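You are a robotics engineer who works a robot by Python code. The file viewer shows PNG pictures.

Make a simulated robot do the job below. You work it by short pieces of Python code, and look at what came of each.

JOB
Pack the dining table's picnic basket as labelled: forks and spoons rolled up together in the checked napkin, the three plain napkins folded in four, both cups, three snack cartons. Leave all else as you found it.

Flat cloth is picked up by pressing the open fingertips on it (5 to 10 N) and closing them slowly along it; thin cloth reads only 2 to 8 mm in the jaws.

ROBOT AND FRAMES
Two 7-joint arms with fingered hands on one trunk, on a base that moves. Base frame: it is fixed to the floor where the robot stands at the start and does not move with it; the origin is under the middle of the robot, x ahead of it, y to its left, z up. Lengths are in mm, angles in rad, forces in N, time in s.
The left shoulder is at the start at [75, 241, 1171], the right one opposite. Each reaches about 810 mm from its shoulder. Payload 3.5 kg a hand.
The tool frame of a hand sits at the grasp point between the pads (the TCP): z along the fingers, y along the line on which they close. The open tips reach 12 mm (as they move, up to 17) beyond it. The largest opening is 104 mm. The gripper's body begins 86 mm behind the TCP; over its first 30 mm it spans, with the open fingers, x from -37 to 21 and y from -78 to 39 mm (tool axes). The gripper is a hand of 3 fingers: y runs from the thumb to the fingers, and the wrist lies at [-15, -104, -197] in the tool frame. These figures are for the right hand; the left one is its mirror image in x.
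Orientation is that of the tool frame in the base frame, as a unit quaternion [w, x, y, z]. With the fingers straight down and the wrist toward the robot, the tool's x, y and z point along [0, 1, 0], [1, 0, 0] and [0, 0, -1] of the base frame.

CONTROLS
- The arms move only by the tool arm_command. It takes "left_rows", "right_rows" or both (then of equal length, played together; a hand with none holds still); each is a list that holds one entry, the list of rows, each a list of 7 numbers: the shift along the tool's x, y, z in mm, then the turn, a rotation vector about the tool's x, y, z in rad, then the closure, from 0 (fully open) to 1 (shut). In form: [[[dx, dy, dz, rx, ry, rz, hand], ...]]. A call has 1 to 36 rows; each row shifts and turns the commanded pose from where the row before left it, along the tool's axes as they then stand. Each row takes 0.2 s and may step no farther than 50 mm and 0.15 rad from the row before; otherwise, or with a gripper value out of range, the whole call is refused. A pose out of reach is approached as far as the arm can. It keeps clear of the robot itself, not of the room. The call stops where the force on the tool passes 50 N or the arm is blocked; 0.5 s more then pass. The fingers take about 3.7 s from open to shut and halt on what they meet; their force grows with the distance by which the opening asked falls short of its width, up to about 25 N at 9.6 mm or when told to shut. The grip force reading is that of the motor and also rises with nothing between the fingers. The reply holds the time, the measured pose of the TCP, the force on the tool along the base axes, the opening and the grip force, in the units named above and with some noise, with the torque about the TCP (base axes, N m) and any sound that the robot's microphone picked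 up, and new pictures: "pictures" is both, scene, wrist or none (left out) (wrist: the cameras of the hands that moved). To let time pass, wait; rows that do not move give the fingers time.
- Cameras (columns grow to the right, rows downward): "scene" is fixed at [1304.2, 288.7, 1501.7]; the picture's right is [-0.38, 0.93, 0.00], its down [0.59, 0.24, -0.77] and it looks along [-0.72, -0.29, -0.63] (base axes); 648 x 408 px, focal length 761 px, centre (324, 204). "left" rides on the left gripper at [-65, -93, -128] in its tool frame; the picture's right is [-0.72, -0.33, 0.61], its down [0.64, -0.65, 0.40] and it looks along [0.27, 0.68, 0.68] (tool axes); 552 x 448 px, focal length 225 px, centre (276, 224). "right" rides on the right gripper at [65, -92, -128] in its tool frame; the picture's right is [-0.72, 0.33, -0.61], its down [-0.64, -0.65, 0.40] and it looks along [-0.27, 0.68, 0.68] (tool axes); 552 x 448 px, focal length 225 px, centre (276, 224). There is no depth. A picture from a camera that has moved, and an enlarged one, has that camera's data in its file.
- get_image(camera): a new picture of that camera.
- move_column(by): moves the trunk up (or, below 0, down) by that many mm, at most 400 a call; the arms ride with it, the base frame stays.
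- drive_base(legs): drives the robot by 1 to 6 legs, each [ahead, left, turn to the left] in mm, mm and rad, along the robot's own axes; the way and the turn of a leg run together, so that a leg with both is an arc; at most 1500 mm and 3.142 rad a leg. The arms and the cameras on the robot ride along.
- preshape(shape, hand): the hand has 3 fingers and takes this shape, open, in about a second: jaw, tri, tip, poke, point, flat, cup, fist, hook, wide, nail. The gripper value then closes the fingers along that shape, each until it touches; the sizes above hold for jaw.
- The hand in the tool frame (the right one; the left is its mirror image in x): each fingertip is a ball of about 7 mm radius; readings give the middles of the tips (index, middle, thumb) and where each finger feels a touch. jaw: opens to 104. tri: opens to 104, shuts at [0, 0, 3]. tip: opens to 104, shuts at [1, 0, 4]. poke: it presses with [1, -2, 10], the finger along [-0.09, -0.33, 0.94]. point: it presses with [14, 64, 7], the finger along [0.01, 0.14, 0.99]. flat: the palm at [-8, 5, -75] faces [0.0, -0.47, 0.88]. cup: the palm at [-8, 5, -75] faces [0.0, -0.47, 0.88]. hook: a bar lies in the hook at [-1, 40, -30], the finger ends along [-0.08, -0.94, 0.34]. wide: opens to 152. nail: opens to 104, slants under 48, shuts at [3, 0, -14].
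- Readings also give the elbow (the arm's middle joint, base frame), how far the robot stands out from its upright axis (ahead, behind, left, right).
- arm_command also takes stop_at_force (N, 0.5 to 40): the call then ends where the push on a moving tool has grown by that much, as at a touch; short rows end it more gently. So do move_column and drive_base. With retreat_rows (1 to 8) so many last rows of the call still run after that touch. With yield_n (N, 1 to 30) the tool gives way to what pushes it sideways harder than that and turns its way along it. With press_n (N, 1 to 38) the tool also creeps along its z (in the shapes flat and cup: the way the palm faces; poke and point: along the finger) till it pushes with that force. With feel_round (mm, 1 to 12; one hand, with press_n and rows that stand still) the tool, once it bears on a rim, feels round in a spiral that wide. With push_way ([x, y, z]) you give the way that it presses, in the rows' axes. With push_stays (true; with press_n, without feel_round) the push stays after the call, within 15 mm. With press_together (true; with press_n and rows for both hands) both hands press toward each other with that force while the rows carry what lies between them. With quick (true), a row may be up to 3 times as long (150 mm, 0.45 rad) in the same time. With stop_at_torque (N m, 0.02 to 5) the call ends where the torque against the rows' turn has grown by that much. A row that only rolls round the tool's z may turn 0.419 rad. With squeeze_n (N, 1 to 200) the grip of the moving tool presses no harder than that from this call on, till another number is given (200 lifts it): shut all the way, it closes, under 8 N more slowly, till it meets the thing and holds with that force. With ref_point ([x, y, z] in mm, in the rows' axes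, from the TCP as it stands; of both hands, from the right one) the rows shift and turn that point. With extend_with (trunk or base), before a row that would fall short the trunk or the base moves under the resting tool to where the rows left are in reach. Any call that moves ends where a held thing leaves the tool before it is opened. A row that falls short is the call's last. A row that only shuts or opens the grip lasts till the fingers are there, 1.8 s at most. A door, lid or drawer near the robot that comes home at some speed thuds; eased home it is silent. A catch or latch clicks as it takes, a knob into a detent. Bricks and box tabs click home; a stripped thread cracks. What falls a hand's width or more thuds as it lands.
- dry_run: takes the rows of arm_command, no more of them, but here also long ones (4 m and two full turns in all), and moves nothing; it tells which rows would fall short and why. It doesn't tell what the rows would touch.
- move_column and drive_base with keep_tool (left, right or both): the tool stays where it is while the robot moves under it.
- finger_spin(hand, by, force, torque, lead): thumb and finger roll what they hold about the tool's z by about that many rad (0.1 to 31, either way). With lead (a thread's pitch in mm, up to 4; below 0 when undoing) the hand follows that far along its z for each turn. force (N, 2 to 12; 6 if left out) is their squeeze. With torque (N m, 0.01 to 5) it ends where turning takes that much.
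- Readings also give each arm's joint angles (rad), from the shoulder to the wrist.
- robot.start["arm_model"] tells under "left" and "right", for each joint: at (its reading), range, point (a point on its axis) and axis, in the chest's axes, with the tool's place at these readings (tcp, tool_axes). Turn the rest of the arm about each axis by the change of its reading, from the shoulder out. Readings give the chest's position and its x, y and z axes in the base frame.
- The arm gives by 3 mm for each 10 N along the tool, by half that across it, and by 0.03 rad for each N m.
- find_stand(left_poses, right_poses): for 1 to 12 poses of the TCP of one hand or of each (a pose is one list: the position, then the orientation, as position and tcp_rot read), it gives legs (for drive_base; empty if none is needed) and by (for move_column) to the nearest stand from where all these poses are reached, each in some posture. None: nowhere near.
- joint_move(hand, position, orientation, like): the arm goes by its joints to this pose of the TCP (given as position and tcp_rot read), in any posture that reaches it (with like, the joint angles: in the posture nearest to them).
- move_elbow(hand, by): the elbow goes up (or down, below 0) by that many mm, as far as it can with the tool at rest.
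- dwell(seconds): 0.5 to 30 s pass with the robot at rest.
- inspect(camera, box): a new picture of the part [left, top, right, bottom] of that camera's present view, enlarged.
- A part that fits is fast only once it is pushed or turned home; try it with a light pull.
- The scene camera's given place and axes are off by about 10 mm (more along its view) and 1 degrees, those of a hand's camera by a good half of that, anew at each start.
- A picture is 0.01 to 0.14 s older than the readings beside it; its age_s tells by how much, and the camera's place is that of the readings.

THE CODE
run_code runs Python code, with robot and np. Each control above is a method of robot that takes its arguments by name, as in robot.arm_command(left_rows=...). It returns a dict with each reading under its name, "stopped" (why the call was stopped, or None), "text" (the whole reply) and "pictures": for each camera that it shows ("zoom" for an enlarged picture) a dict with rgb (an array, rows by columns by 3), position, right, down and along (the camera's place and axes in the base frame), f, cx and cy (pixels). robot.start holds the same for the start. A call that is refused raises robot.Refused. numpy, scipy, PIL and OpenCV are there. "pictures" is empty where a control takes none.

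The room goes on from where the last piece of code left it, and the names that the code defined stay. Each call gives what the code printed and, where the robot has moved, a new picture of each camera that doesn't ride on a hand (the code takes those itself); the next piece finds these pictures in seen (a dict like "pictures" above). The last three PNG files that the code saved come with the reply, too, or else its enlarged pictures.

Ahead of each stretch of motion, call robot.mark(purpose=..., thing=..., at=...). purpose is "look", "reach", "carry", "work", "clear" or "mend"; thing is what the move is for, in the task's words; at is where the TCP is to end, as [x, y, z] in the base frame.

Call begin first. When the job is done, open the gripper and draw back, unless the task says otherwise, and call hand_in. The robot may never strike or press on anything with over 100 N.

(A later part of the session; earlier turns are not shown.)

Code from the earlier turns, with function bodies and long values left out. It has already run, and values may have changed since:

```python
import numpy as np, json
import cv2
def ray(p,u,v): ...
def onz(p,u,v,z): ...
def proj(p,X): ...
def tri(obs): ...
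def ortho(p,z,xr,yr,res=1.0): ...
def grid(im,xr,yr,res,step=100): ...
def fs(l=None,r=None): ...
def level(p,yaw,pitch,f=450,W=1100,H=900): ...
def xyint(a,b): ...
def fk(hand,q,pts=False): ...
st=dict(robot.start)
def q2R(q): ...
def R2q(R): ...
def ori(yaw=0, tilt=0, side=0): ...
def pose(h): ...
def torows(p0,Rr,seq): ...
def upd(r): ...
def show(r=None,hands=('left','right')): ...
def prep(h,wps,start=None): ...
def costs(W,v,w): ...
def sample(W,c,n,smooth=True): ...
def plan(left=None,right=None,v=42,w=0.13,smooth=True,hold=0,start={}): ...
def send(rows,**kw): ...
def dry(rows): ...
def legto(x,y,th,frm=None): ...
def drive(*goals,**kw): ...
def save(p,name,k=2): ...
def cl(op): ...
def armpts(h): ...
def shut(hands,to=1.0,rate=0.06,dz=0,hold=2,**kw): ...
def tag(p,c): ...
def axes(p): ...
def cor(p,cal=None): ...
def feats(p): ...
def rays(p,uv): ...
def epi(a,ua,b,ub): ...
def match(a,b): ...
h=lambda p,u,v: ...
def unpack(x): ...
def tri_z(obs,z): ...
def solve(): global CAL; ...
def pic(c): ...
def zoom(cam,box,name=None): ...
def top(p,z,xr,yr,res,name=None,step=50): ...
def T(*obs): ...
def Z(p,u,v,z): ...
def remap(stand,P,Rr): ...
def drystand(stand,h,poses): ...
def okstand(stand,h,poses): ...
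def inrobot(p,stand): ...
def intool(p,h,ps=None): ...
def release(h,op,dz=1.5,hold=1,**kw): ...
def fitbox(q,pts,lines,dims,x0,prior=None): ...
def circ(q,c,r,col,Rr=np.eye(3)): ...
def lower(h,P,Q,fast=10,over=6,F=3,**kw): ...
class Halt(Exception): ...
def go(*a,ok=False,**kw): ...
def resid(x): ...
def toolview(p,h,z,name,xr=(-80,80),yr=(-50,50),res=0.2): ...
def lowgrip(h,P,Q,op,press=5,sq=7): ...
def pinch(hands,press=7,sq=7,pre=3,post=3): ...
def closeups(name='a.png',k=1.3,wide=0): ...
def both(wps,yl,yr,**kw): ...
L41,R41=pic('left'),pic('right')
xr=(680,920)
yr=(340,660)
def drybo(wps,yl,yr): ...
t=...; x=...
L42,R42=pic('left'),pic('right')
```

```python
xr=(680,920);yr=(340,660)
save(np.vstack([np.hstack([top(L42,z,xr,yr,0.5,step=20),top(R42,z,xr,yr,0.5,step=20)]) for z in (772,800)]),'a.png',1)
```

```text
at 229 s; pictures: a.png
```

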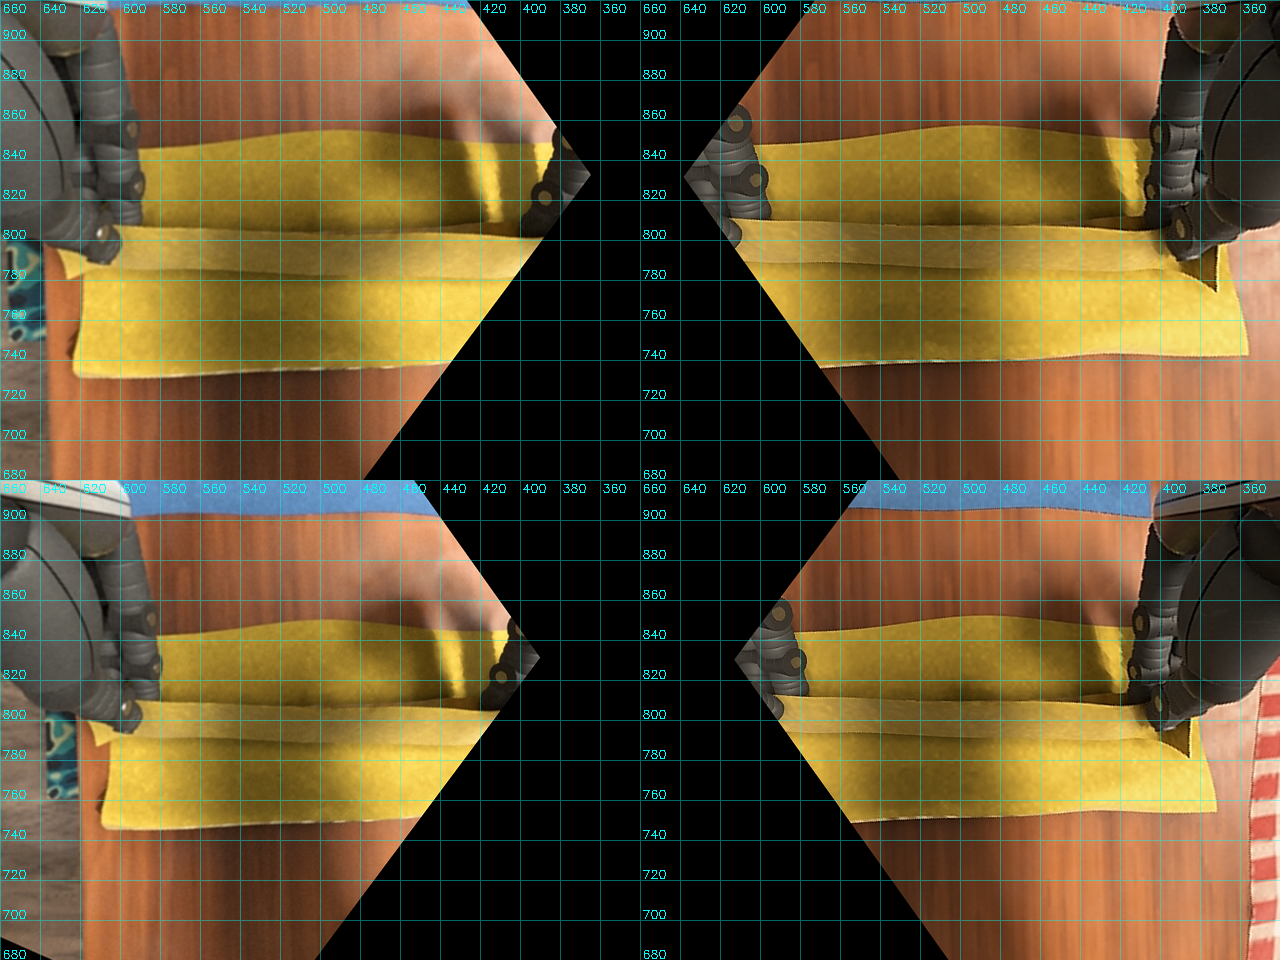

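```python
robot.mark(purpose='clear',thing='yellow napkin',at=[800,401,870])
r=send({h:[[0,0,0,0,0,0,cl(26)]]*3 for h in('left','right')});show(r)
closeups('b.png',wide=30)
r=both([(812,830,-34),(795,875,-18)],598,401,v=20)
L43,R43=pic('left'),pic('right')
xr=(680,920);yr=(340,660)
save(np.hstack([top(L43,773,xr,yr,0.5,step=20),top(R43,773,xr,yr,0.5,step=20)]),'a.png',1)
save(np.hstack([L43['rgb'],R43['rgb']]),'c.png',1.4)
```

```text
* left_mean force : [-2.54, 0.95, 1.5]
 * right_mean force : [-0.24, -0.79, 1.81]
 * left joints allow a turn about the tool's z of : [0.175, 0.0]
 * right joints allow a turn about the tool's z of : [0.0, -0.175]
L p [812.2, 598.1, 799.6] z [-0.64  0.   -0.77] y [ 0.77  0.   -0.64] F [-2.4, 1.1, 1.6] op 25.8 gf 0.1 elb [601.0, 694.0, 1095.0] q [1.48, -0.04, -1.74, 0.36, 1.65, -1.33, 0.41]
R p [811.8, 401.0, 799.7] z [-0.64 -0.   -0.77] y [ 0.77 -0.   -0.64] F [-0.3, -0.8, 1.8] op 26.2 gf 0.0 elb [599.0, 307.0, 1087.0] q [1.41, -0.08, -1.32, 0.31, 1.23, -1.4, 0.39]
base [237.3, 493.0, 0.007] chest [292.4, 493.9, 1176.2] [ 0.988  0.003 -0.152] t 230.2
 * left joints allow a turn about the tool's z of : [1.571, -1.396]
 * right joints allow a turn about the tool's z of : [1.396, -1.571]
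L p [795.4, 598.2, 874.9] z [-0.31  0.   -0.95] y [ 0.95  0.   -0.31] F [-0.3, 0.8, 0.2] op 25.8 gf 0.1 elb [599.0, 830.0, 1172.0] q [1.75, 0.41, -1.87, 1.47, 1.31, -1.14, 1.15]
R p [794.9, 400.9, 874.9] z [-0.31  0.01 -0.95] y [ 0.95  0.   -0.31] F [0.7, -0.2, 0.0] op 26.2 gf 0.2 elb [587.0, 162.0, 1082.0] q [1.37, 0.4, -1.31, 1.47, 0.96, -1.47, 1.02]
base [237.3, 493.0, 0.007] chest [292.4, 493.8, 1176.4] [ 0.988  0.003 -0.152] t 231.7
at 232 s; pictures: scene, b.png, a.png, c.png
```

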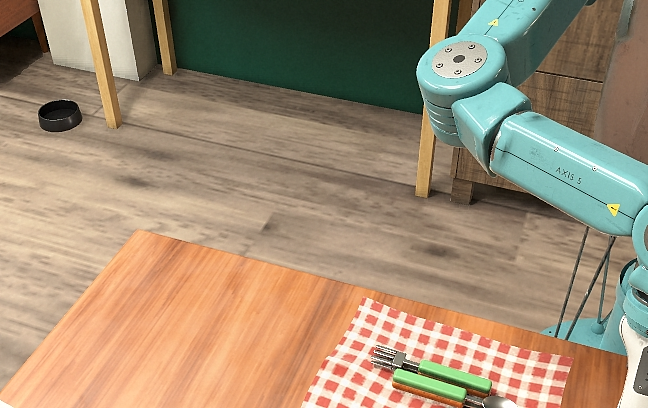

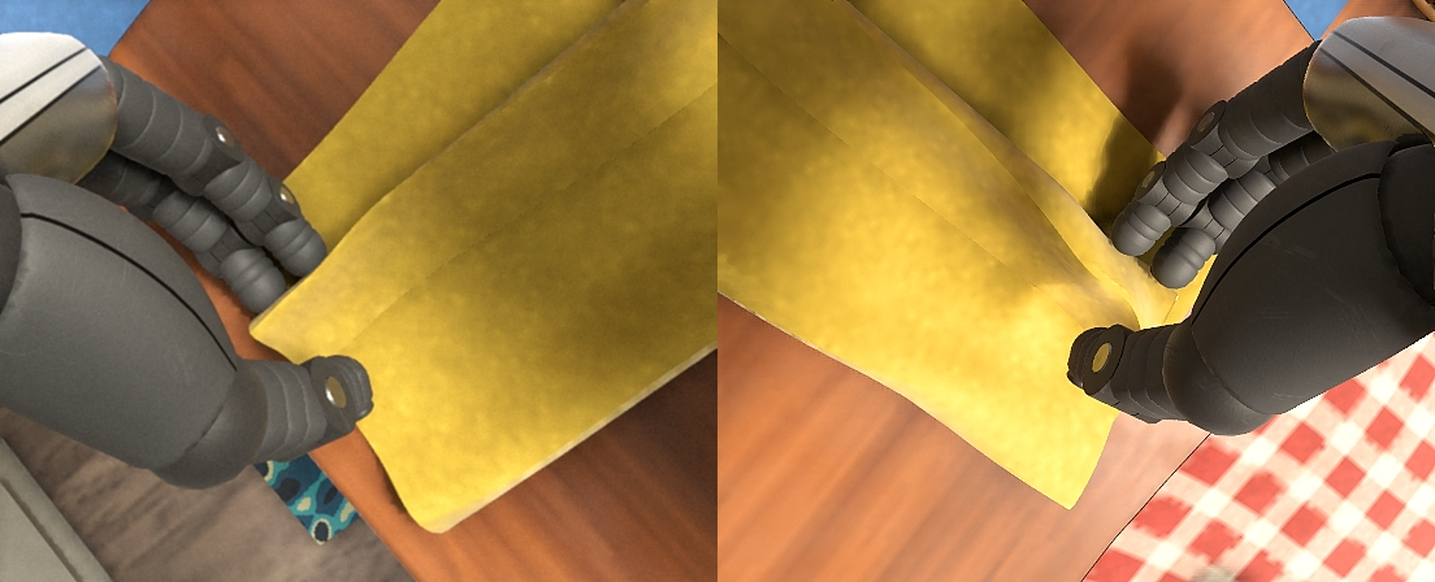

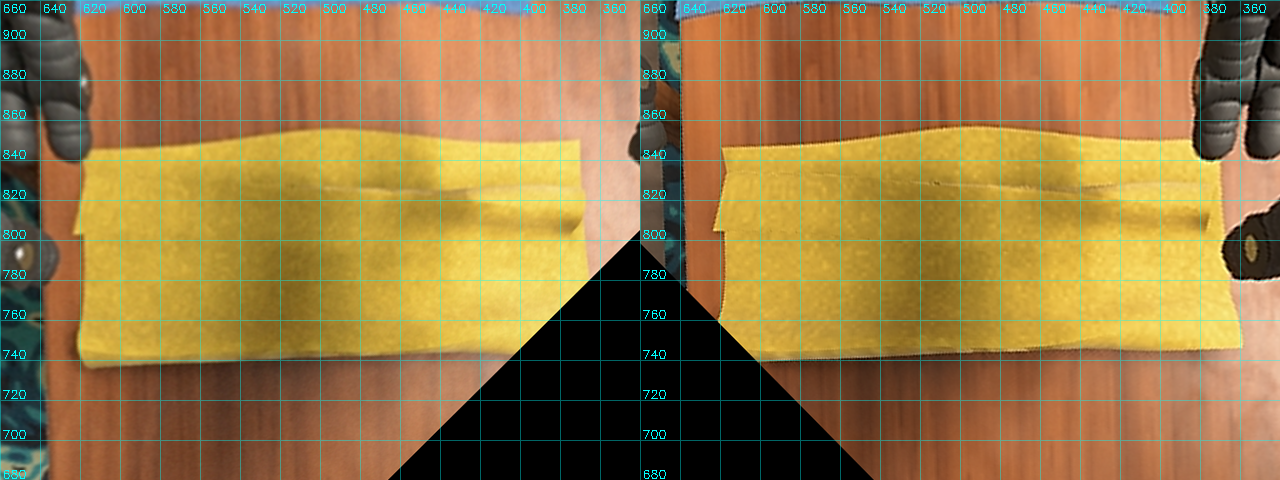

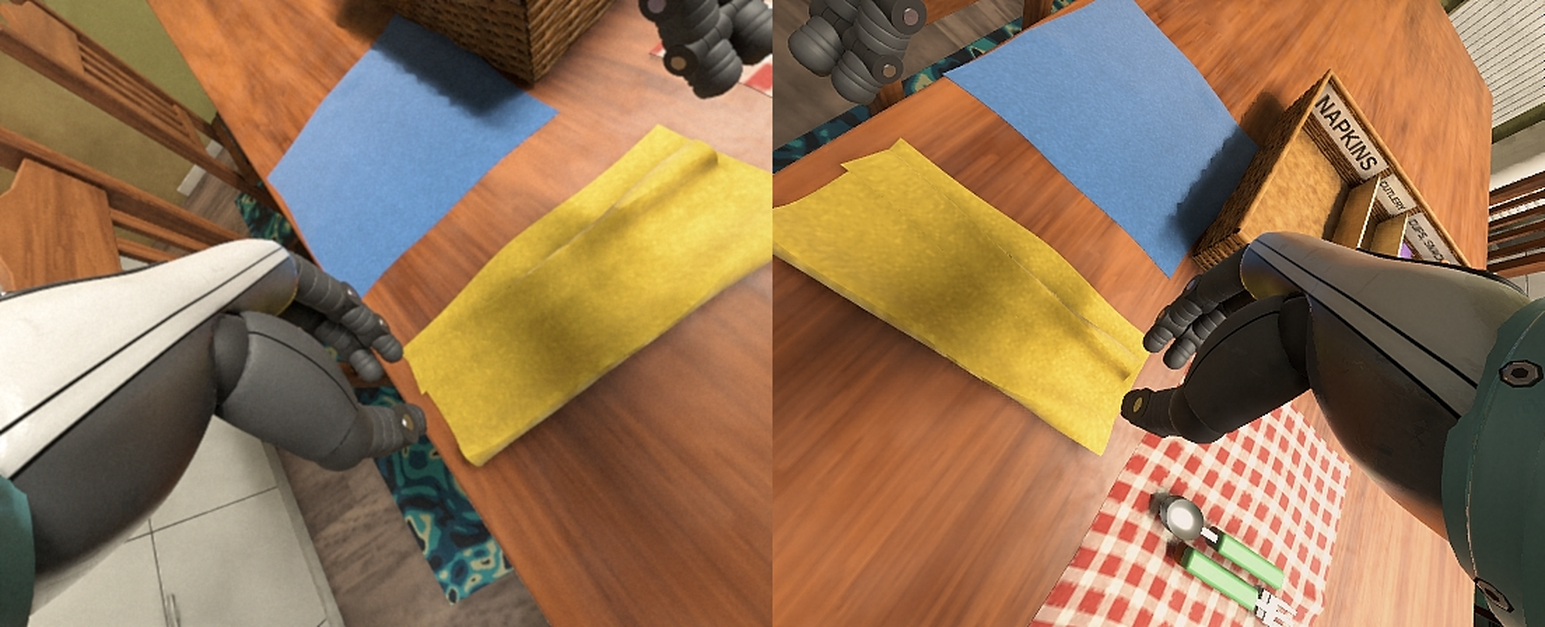

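```python
zl=zoom('left',[280,150,480,345]);zl2=zoom('left',[400,70,552,200]);zr=zoom('right',[130,170,310,335])
def enh(im,k=3):
    g=im.astype(np.float32);b=cv2.GaussianBlur(g,(0,0),12);return np.clip(cv2.GaussianBlur(g,(0,0),0.8)*k-b*(k-1),0,255).astype(np.uint8)
save(enh(zl['rgb']),'a.png');save(enh(zr['rgb']),'b.png')
xr=(720,880);yr=(340,640)
save(np.vstack([enh(ortho(cor(zl),774,xr,yr,0.3)),enh(ortho(cor(zr),774,xr,yr,0.3))]),'c.png',1)
```

```text
at 232 s; pictures: a.png, b.png, c.png
```

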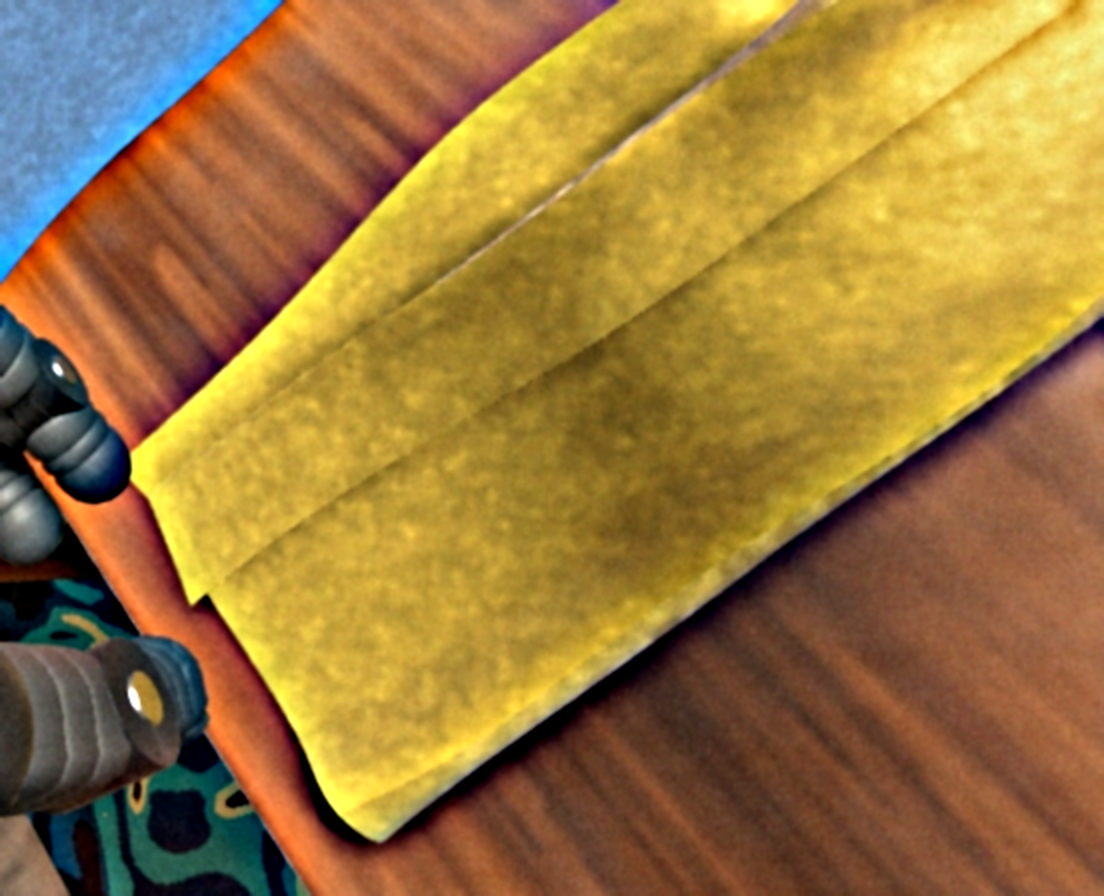

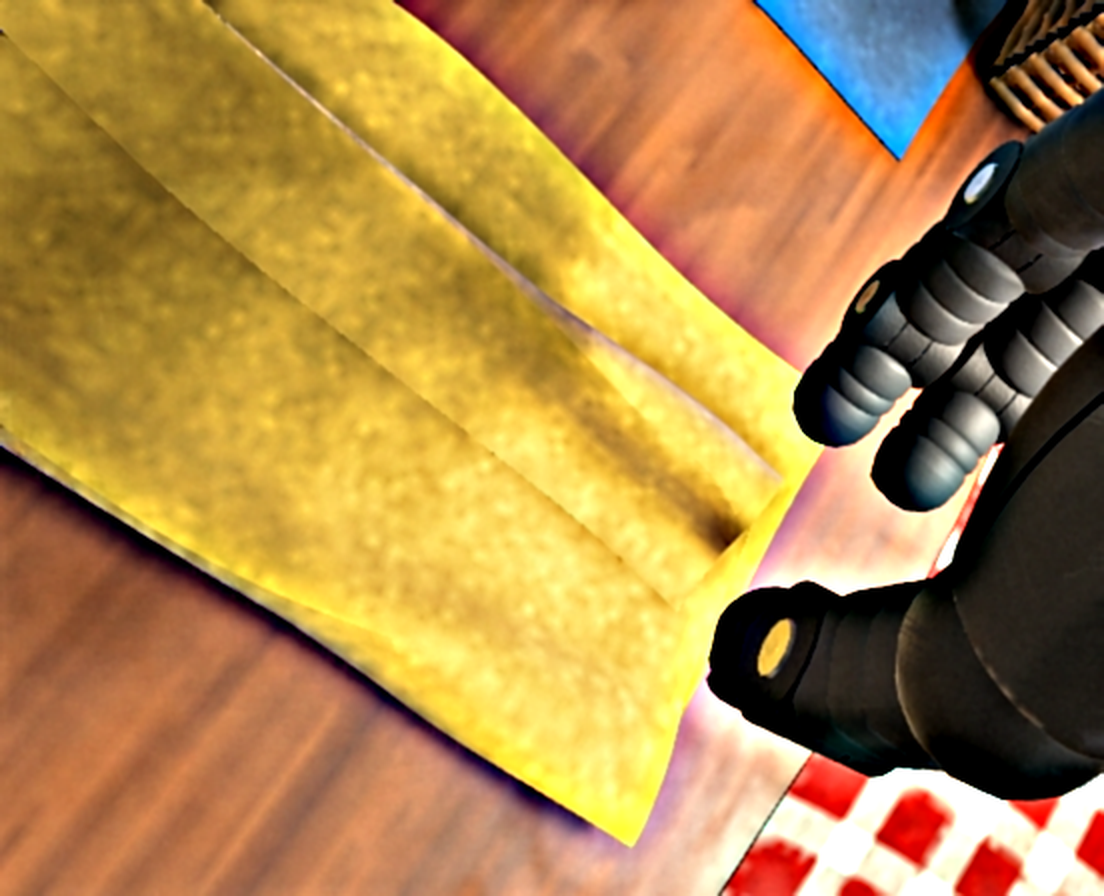

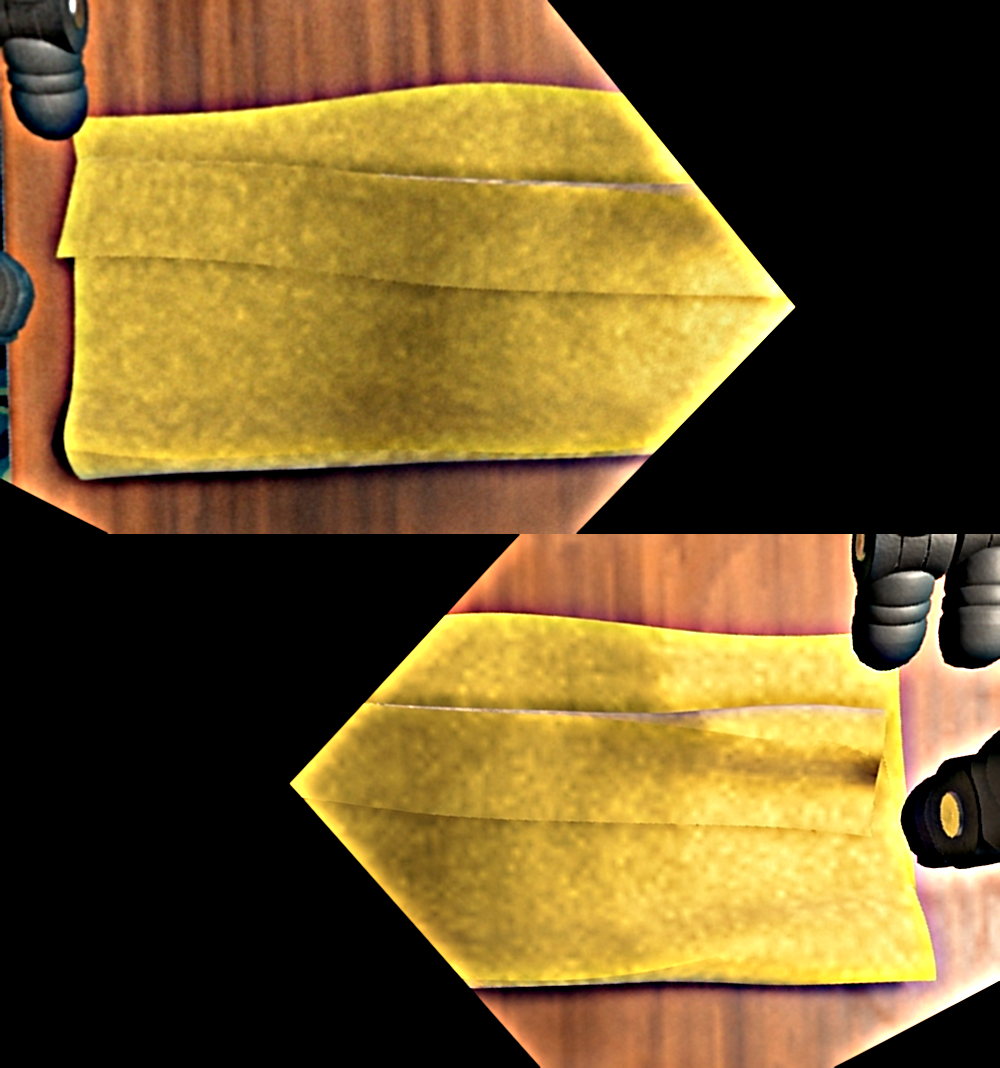

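```python
robot.mark(purpose='mend',thing='yellow napkin',at=[815,410,786])
Q=ori(0,-1.5)
wl=[([796,582,815],Q,cl(13)),([796,582,791],Q,cl(13))];wr=[([785,410,815],Q,cl(13)),([785,410,791],Q,cl(13))]
go(left=wl,right=wr,v=25)
def spread(hands,op0,op1,press=4,fwd=0.5,pre=3):
    n=int(np.ceil((op1-op0)/5.2));d=(op1-op0)/n
    rows=[[0,0,0,0,0,0,cl(op0)]]*pre+[[0,d*fwd,0,0,0,0,cl(op0+d*(i+1))] for i in range(n)]
    r=send({h:rows for h in hands},press_n=press);show(r,hands);return r
r=spread(['left','right'],13,45)
zl,zr=closeups('a.png',wide=30)
save(np.hstack([enh(zl['rgb'],2),enh(zr['rgb'],2)]),'a.png',1.35)
```

```text
* left joints allow a turn about the tool's z of : [0.698, -1.571]
 * right joints allow a turn about the tool's z of : [1.745, -2.094]
L p [796.5, 581.6, 791.5] z [-0.03  0.   -1.  ] y [ 1.    0.01 -0.03] F [0.6, -0.2, 0.6] op 14.6 gf 0.2 elb [597.0, 821.0, 1122.0] q [1.58, 0.38, -2.0, 1.58, 0.71, -1.02, 1.63]
R p [785.5, 409.9, 791.1] z [-0.03 -0.   -1.  ] y [ 1.   -0.   -0.03] F [0.8, 0.0, -0.5] op 16.0 gf 0.0 elb [558.0, 150.0, 1029.0] q [1.18, 0.45, -1.44, 1.63, 0.48, -1.28, 1.3]
base [237.3, 493.0, 0.007] chest [292.1, 493.9, 1177.1] [ 0.988  0.003 -0.152] t 233.4
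 * left joints allow a turn about the tool's z of : [0.698, -1.396]
 * right joints allow a turn about the tool's z of : [1.571, -1.92]
L p [811.5, 581.5, 783.4] z [-0.02  0.   -1.  ] y [ 1.    0.01 -0.02] F [-0.7, -0.1, 3.7] op 47.9 gf 5.0 elb [597.0, 814.0, 1115.0] q [1.56, 0.35, -1.99, 1.49, 0.72, -0.98, 1.59]
R p [801.2, 410.7, 783.4] z [-0.02 -0.   -1.  ] y [ 1.   -0.   -0.02] F [-1.7, 0.6, 5.4] op 49.3 gf 7.5 elb [560.0, 159.0, 1027.0] q [1.17, 0.42, -1.44, 1.54, 0.48, -1.23, 1.26]
base [237.3, 493.0, 0.007] chest [291.1, 494.0, 1177.2] [ 0.989  0.003 -0.151] t 236.0
at 236 s; pictures: scene, a.png
```

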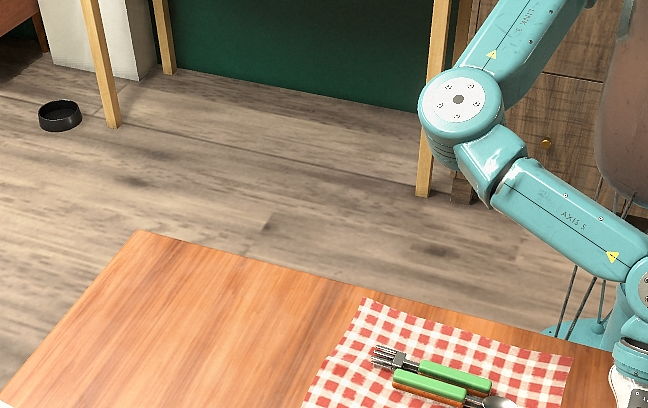

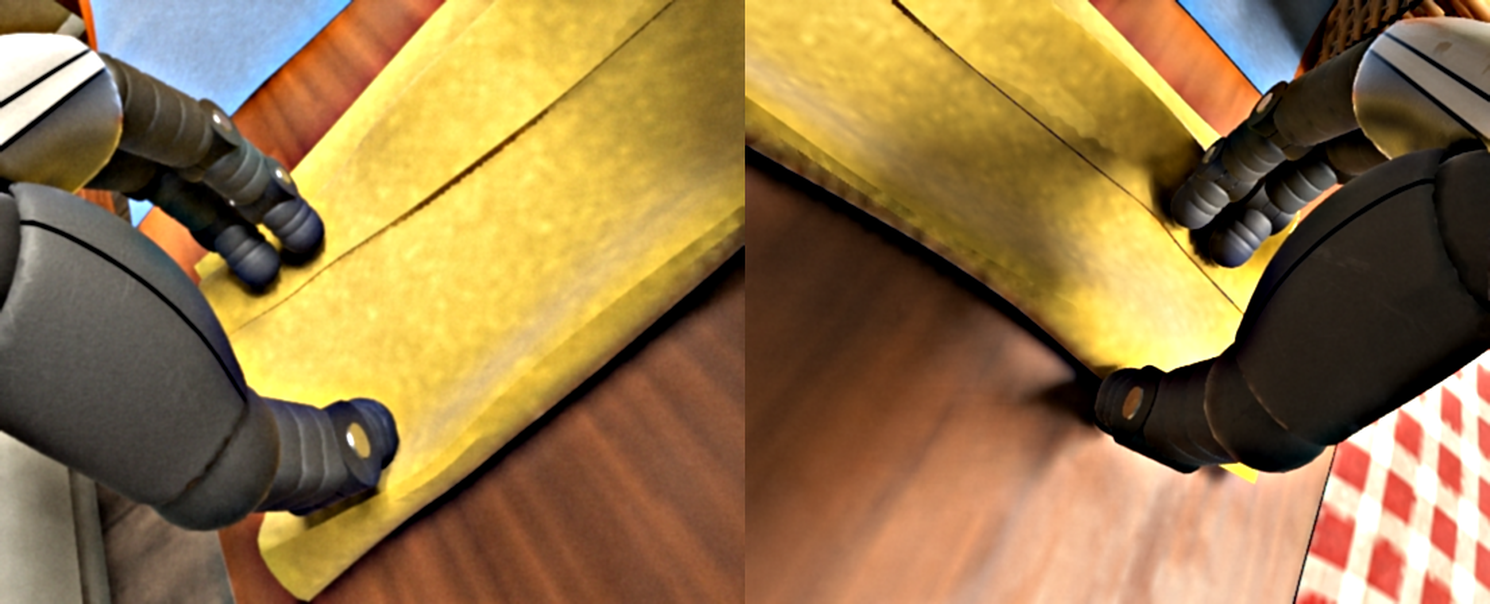

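```python
L44,R44=pic('left'),pic('right')
xr=(720,920);yr=(340,660)
def tope(p,z,xr,yr,res,k=2.2,step=20): return grid(enh(ortho(cor(p),z,xr,yr,res),k),xr,yr,res,step)
save(np.vstack([tope(L44,773,xr,yr,0.35),tope(R44,773,xr,yr,0.35)]),'a.png',1)
print(st['left_fingertips'],st['right_fingertips'])
```

```text
[[-6.7, 32.7, 3.4], [10.9, 34.1, 3.1], [0.0, -28.0, 2.8]] [[6.3, 34.6, 3.1], [-11.4, 32.6, 4.1], [-0.8, -30.1, 3.9]]
at 237 s; pictures: a.png
```

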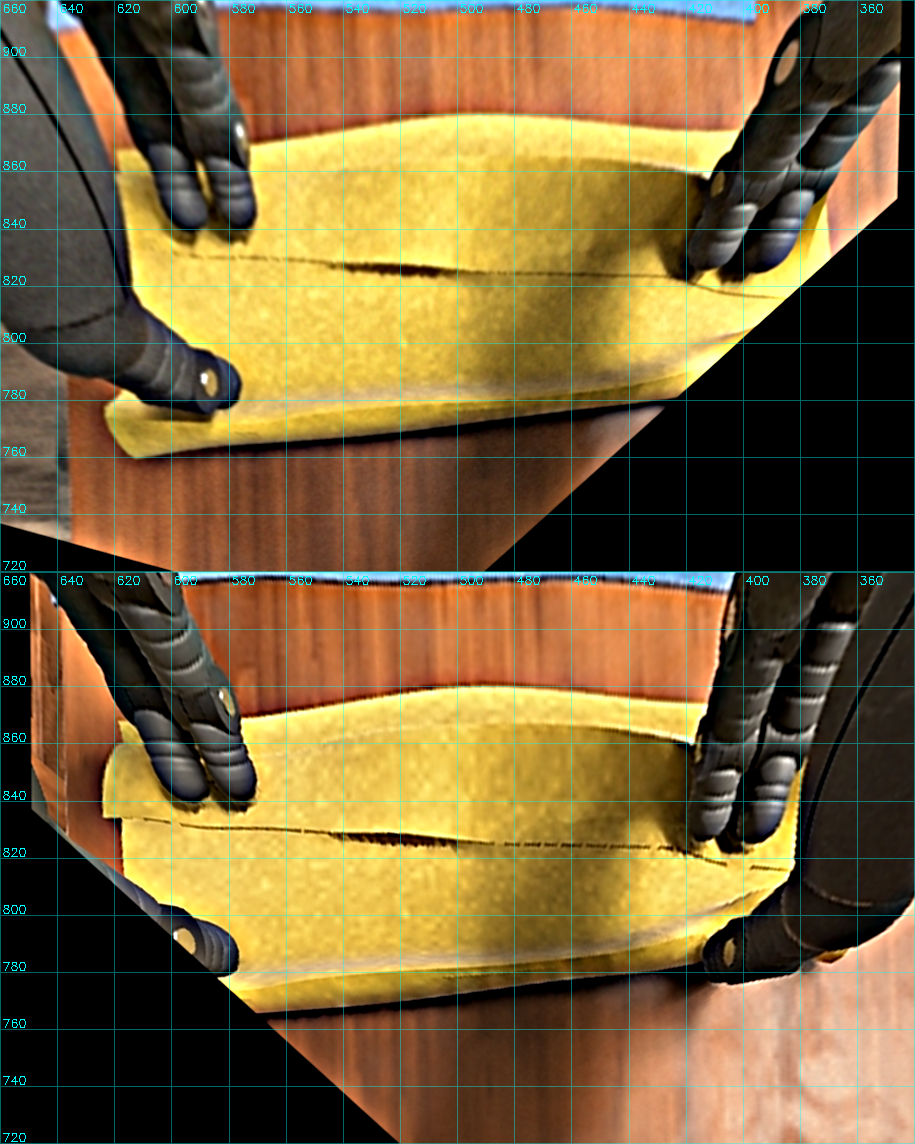

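```python
go(left=[([811,582,805],Q),([785,590,845],Q,cl(28))],right=[([801,410,805],Q),([795,402,845],Q,cl(28))],v=25)
L45,R45=pic('left'),pic('right')
xr=(720,920);yr=(340,660)
save(np.vstack([tope(L45,773,xr,yr,0.35),tope(R45,773,xr,yr,0.35)]),'a.png',1)
zl=zoom('left',[250,160,450,345]);zr=zoom('right',[110,160,310,345])
save(np.hstack([enh(zl['rgb'],2),enh(zr['rgb'],2)]),'b.png',1.35)
```

```text
* left joints allow a turn about the tool's z of : [0.698, -1.92]
 * right joints allow a turn about the tool's z of : [1.745, -2.094]
L p [785.8, 590.3, 843.2] z [-0.03 -0.01 -1.  ] y [ 1.   -0.   -0.03] F [0.9, -0.9, -0.5] op 29.9 gf 5.0 elb [593.0, 846.0, 1154.0] q [1.7, 0.46, -1.97, 1.74, 0.8, -1.09, 1.6]
R p [795.2, 401.5, 842.9] z [-0.04 -0.   -1.  ] y [ 1.   -0.   -0.04] F [0.6, -0.4, -1.1] op 28.2 gf 0.1 elb [566.0, 141.0, 1049.0] q [1.25, 0.48, -1.37, 1.7, 0.58, -1.37, 1.23]
base [237.3, 493.0, 0.007] chest [292.5, 493.9, 1175.5] [ 0.988  0.003 -0.153] t 239.1
at 239 s; pictures: scene, a.png, b.png
```

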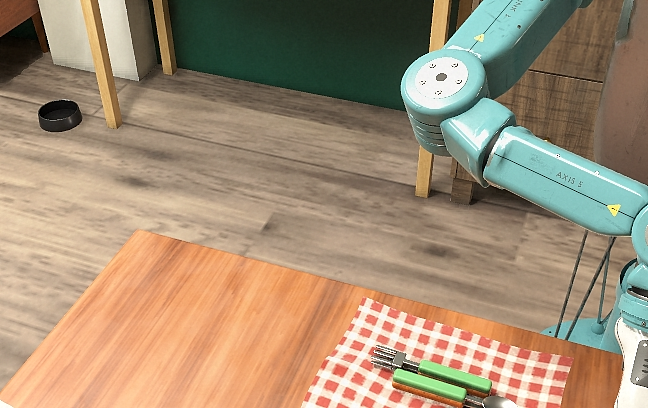

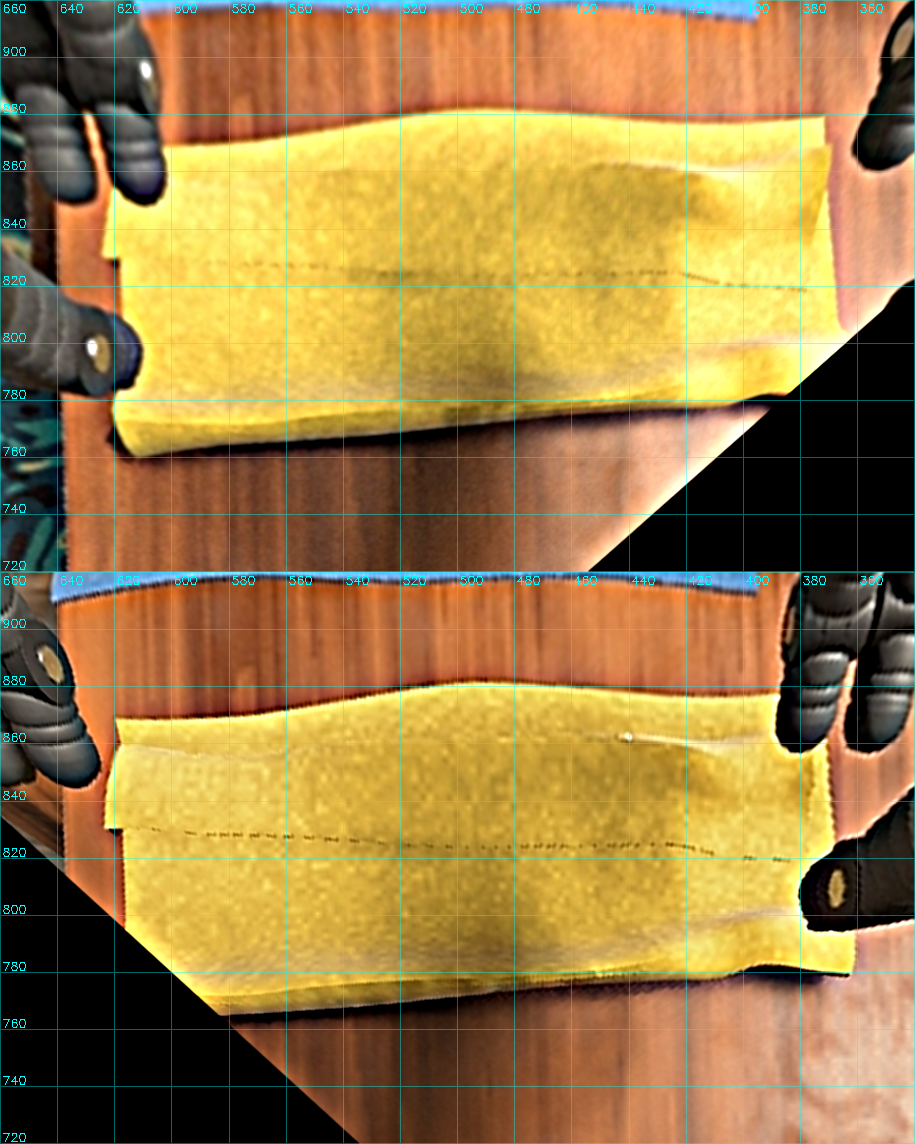

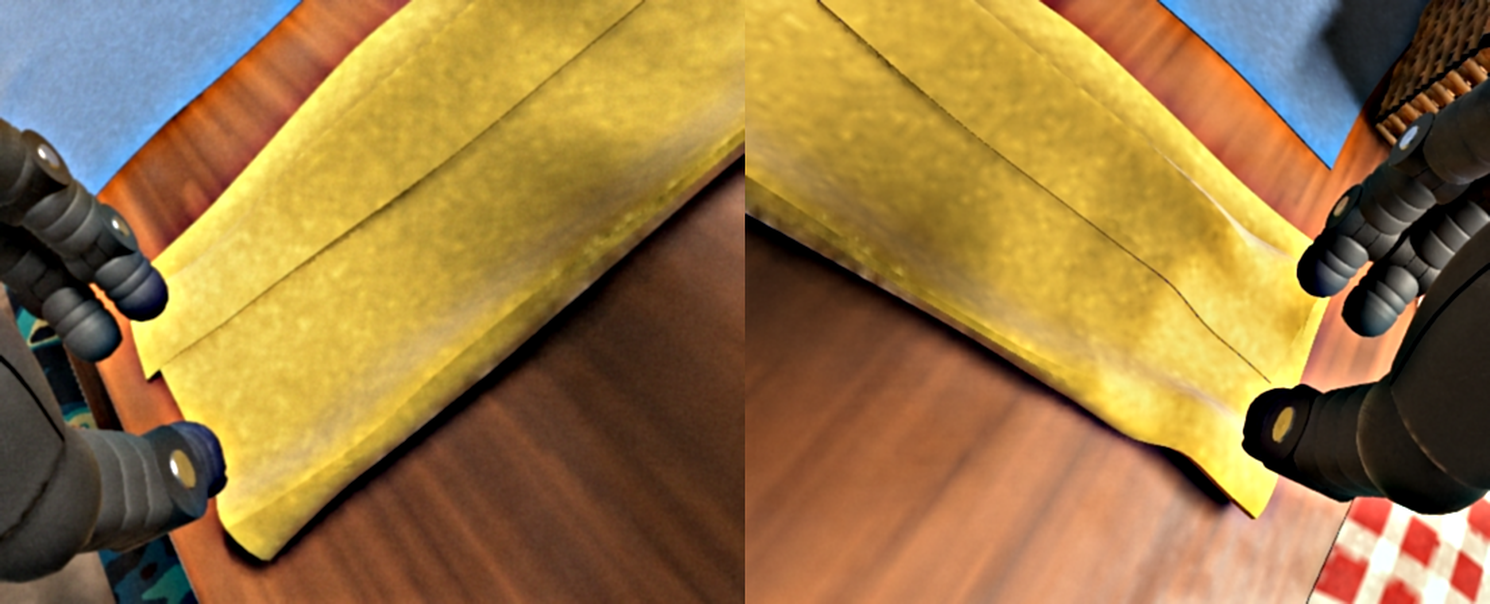

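```python
Q=ori(4,-1.5)
go(left=[([775,592,815],Q,cl(27)),([775,592,788],Q,cl(27))],right=[([791,398,815],Q,cl(27)),([791,398,788],Q,cl(27))],v=20)
r=pinch(['left','right'],press=6)
closeups('a.png',wide=30);
```

```text
* left joints allow a turn about the tool's z of : [0.873, -1.745]
 * right joints allow a turn about the tool's z of : [1.745, -1.92]
L p [774.4, 592.0, 787.7] z [-0.03 -0.01 -1.  ] y [ 1.    0.07 -0.03] F [0.5, -0.8, 0.3] op 26.9 gf 0.0 elb [591.0, 835.0, 1116.0] q [1.56, 0.42, -1.99, 1.68, 0.66, -1.11, 1.73]
R p [791.5, 398.1, 787.3] z [-0.03  0.   -1.  ] y [ 1.    0.07 -0.03] F [0.2, 0.2, -0.3] op 28.2 gf 0.0 elb [553.0, 137.0, 1029.0] q [1.17, 0.49, -1.43, 1.62, 0.5, -1.19, 1.2]
base [237.3, 493.0, 0.007] chest [292.3, 493.9, 1176.6] [ 0.988  0.003 -0.152] t 240.6
 * left_mean force : [0.71, -1.06, 4.4]
 * right_mean force : [1.5, 0.53, 4.74]
 * left joints allow a turn about the tool's z of : [0.873, -1.745]
 * right joints allow a turn about the tool's z of : [1.745, -1.92]
L p [775.0, 590.9, 783.2] z [-0.02 -0.   -1.  ] y [ 1.    0.07 -0.02] F [-0.8, -2.1, 6.1] op 0.0 gf 7.2 elb [591.0, 833.0, 1112.0] q [1.55, 0.41, -1.99, 1.67, 0.64, -1.11, 1.73]
R p [791.8, 399.8, 783.3] z [-0.02  0.   -1.  ] y [ 1.    0.07 -0.02] F [1.7, 1.8, 5.1] op 0.0 gf 7.1 elb [552.0, 139.0, 1026.0] q [1.16, 0.48, -1.43, 1.61, 0.49, -1.18, 1.2]
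base [237.3, 493.0, 0.007] chest [291.4, 493.9, 1176.6] [ 0.988  0.003 -0.151] t 243.5
left tips [[-6.0, 5.5, 5.4], [10.9, 6.9, 3.9], [0.2, -7.8, 3.4]]
right tips [[6.0, 6.7, 3.9], [-10.8, 6.2, 3.6], [0.4, -8.4, 3.5]]
at 244 s; pictures: scene, a.png
```

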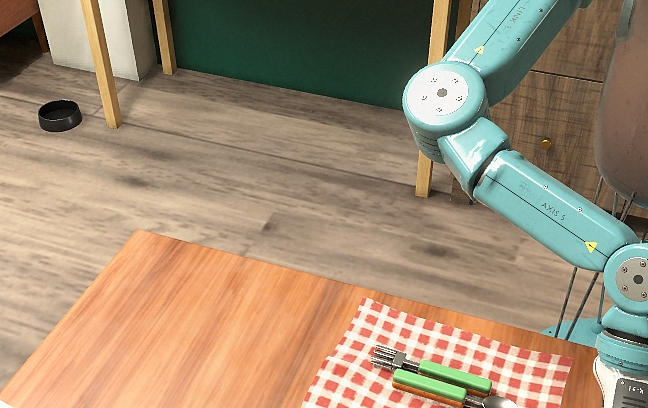

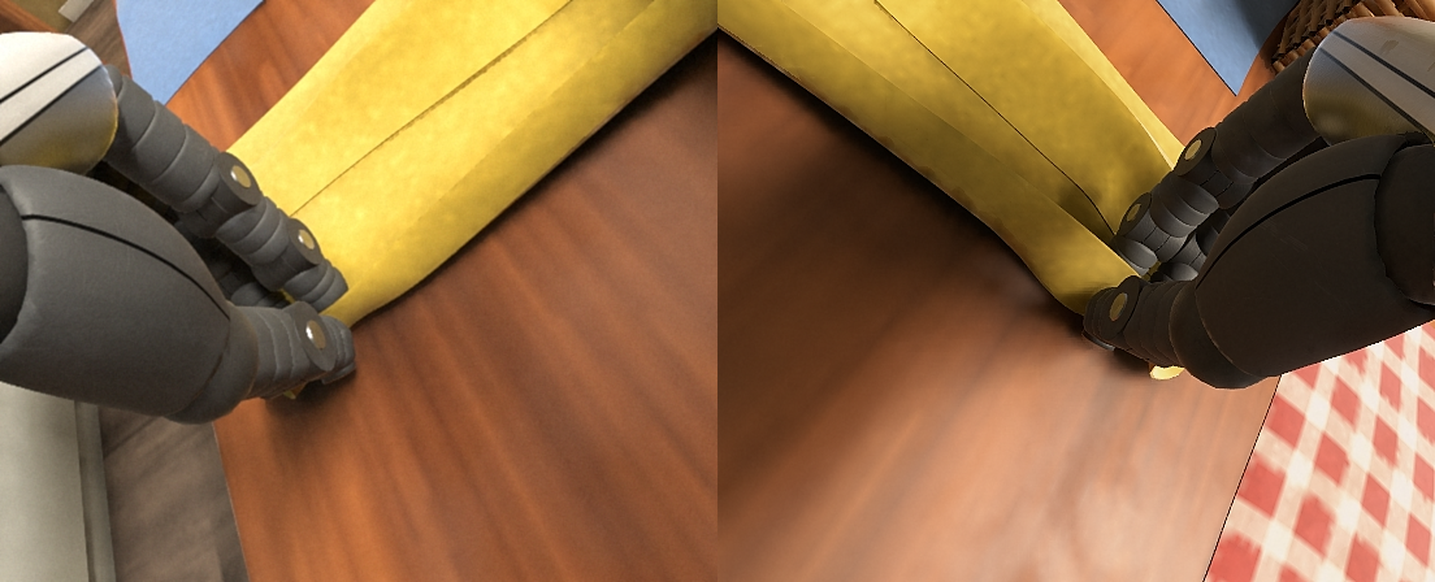

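```python
Q0=ori(0,-1.5)
r=go(left=[([780,591,820],Q),([830,592,945],Q0)],right=[([794,399,820],Q),([832,399,945],Q0)],v=18,squeeze_n=12,hold=2)
L46,R46=pic('left'),pic('right')
save(np.hstack([L46['rgb'],R46['rgb']]),'a.png',1.4)
```

```text
* left_mean force : [0.66, -1.93, -0.5]
 * right_mean force : [-0.07, 1.07, -0.63]
 * left joints allow a turn about the tool's z of : [1.92, -1.745]
 * right joints allow a turn about the tool's z of : [1.571, -1.92]
L p [829.9, 593.1, 941.7] z [-0.03 -0.   -1.  ] y [ 1.    0.   -0.03] F [0.8, -1.7, -0.3] op 0.0 gf 12.6 elb [593.0, 844.0, 1200.0] q [1.85, 0.46, -1.84, 1.63, 1.06, -1.14, 1.35]
R p [831.3, 398.2, 941.7] z [-0.03  0.   -1.  ] y [ 1.    0.   -0.03] F [0.1, 1.2, -0.4] op 0.0 gf 12.1 elb [587.0, 148.0, 1097.0] q [1.42, 0.45, -1.26, 1.63, 0.76, -1.47, 1.09]
base [237.3, 493.0, 0.007] chest [292.4, 494.0, 1175.7] [ 0.988  0.003 -0.153] t 246.5
at 247 s; pictures: scene, a.png
```

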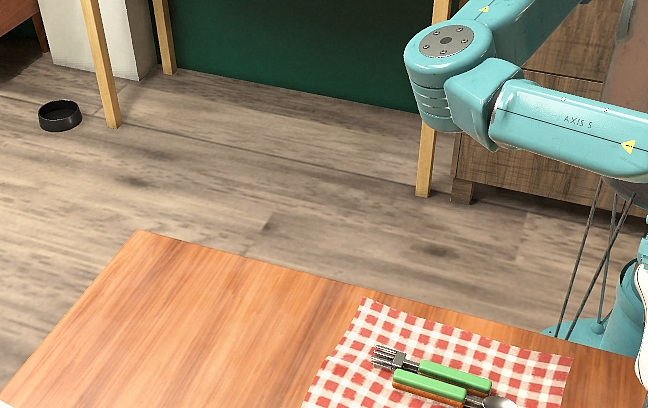

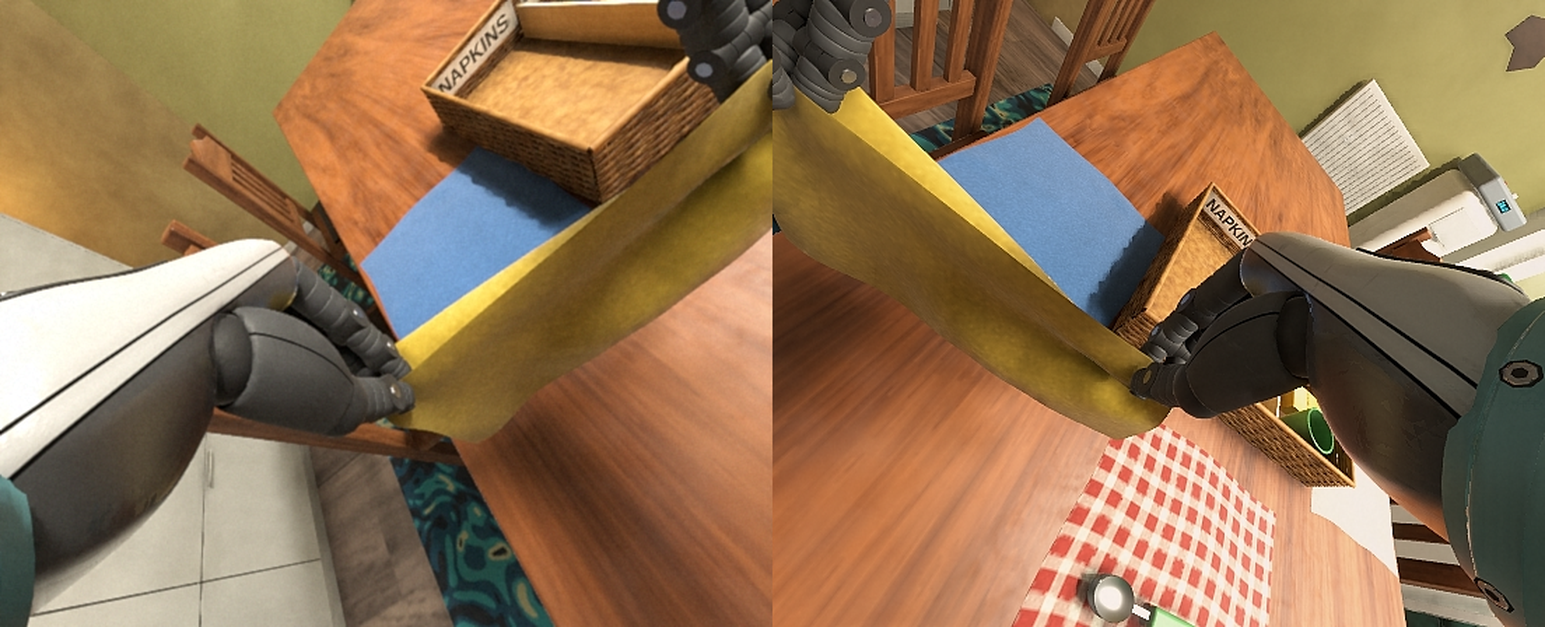

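```python
def vert(p,x,yr,zr,res,k=1.8):
    p=cor(p);zs=np.arange(zr[1],zr[0],-res);ys=np.arange(yr[1],yr[0],-res)
    Zz,Y=np.meshgrid(zs,ys,indexing='ij');P=np.stack([np.full_like(Y,x),Y,Zz],-1)
    uv=proj(p,P).astype(np.float32);uv[((P-p['position'])@p['along'])<=1]=-1000
    return grid(enh(cv2.remap(p['rgb'],uv[...,0]-.5,uv[...,1]-.5,cv2.INTER_CUBIC),k),zr,yr,res,20)
save(np.hstack([vert(L46,825,(340,660),(740,970),0.45),vert(R46,825,(340,660),(740,970),0.45)]),'a.png',1)
zl=zoom('left',[250,150,480,340]);zr=zoom('right',[70,140,300,330])
save(np.hstack([enh(zl['rgb'],2),enh(zr['rgb'],2)]),'b.png',1.35)
```

```text
at 247 s; pictures: a.png, b.png
```

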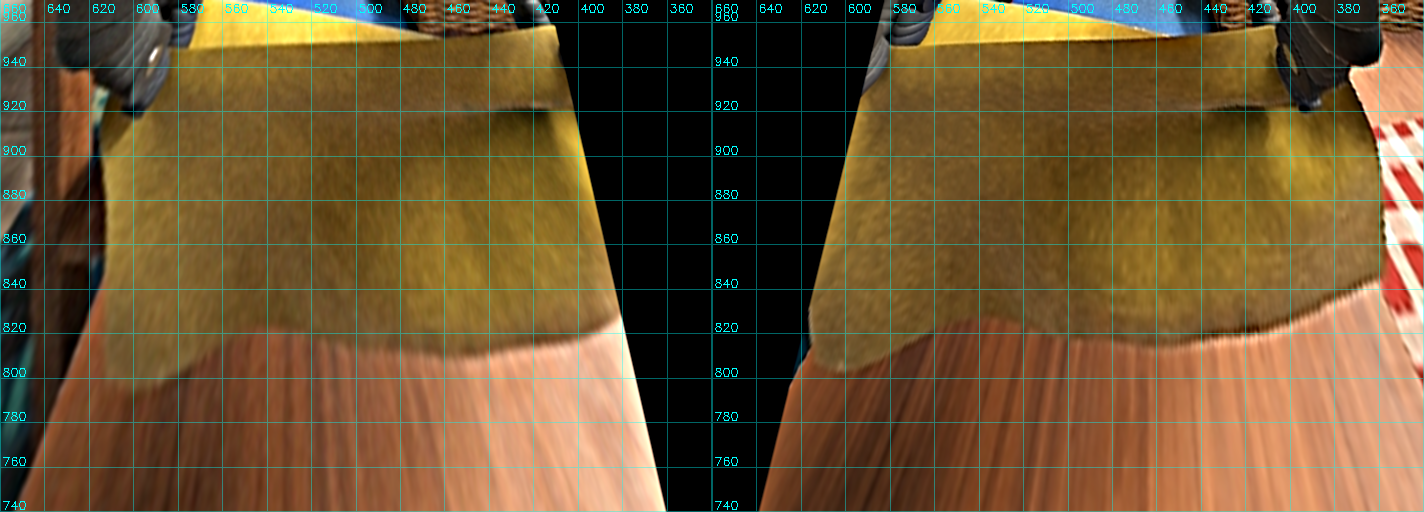

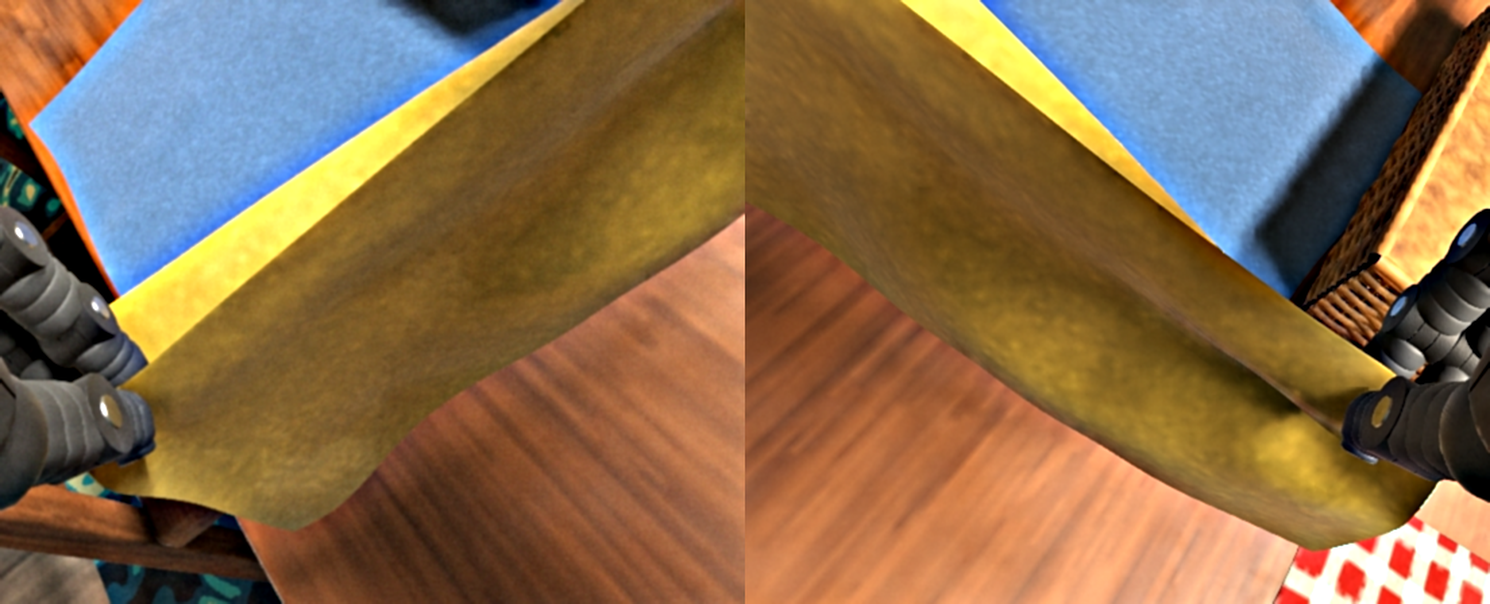

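```python
Qt=ori(0,-45)
wl=[([785,593,935],Qt)];wr=[([785,398.5,935],Qt)]
print(dry(plan(left=wl,right=wr))[:200])
r=go(left=wl,right=wr,v=18,w=0.11,hold=2)
L47,R47=pic('left'),pic('right')
zl=zoom('left',[230,100,552,360]);zr=zoom('right',[0,100,322,360])
save(np.hstack([enh(zl['rgb'],1.8),enh(zr['rgb'],1.8)]),'b.png',1.35)
```

```text
every row is in reach
 * left_mean force : [-2.33, 0.14, 1.73]
 * right_mean force : [0.85, -0.29, 2.32]
 * left joints allow a turn about the tool's z of : [0.873, -0.524]
 * right joints allow a turn about the tool's z of : [0.524, -0.873]
L p [785.3, 593.0, 934.9] z [-0.71  0.   -0.71] y [ 0.71 -0.   -0.71] F [-2.7, 0.0, 1.7] op 0.0 gf 11.4 elb [614.0, 755.0, 1170.0] q [1.72, 0.16, -1.69, 0.83, 1.74, -1.59, 0.65]
R p [785.0, 398.1, 934.8] z [-0.71  0.   -0.7 ] y [ 0.7  -0.01 -0.71] F [0.5, -0.1, 2.0] op 0.0 gf 12.0 elb [612.0, 240.0, 1125.0] q [1.53, 0.14, -1.19, 0.83, 1.27, -1.81, 0.66]
base [237.3, 493.0, 0.007] chest [292.5, 494.0, 1176.0] [ 0.988  0.003 -0.153] t 249.3
at 250 s; pictures: scene, b.png
```

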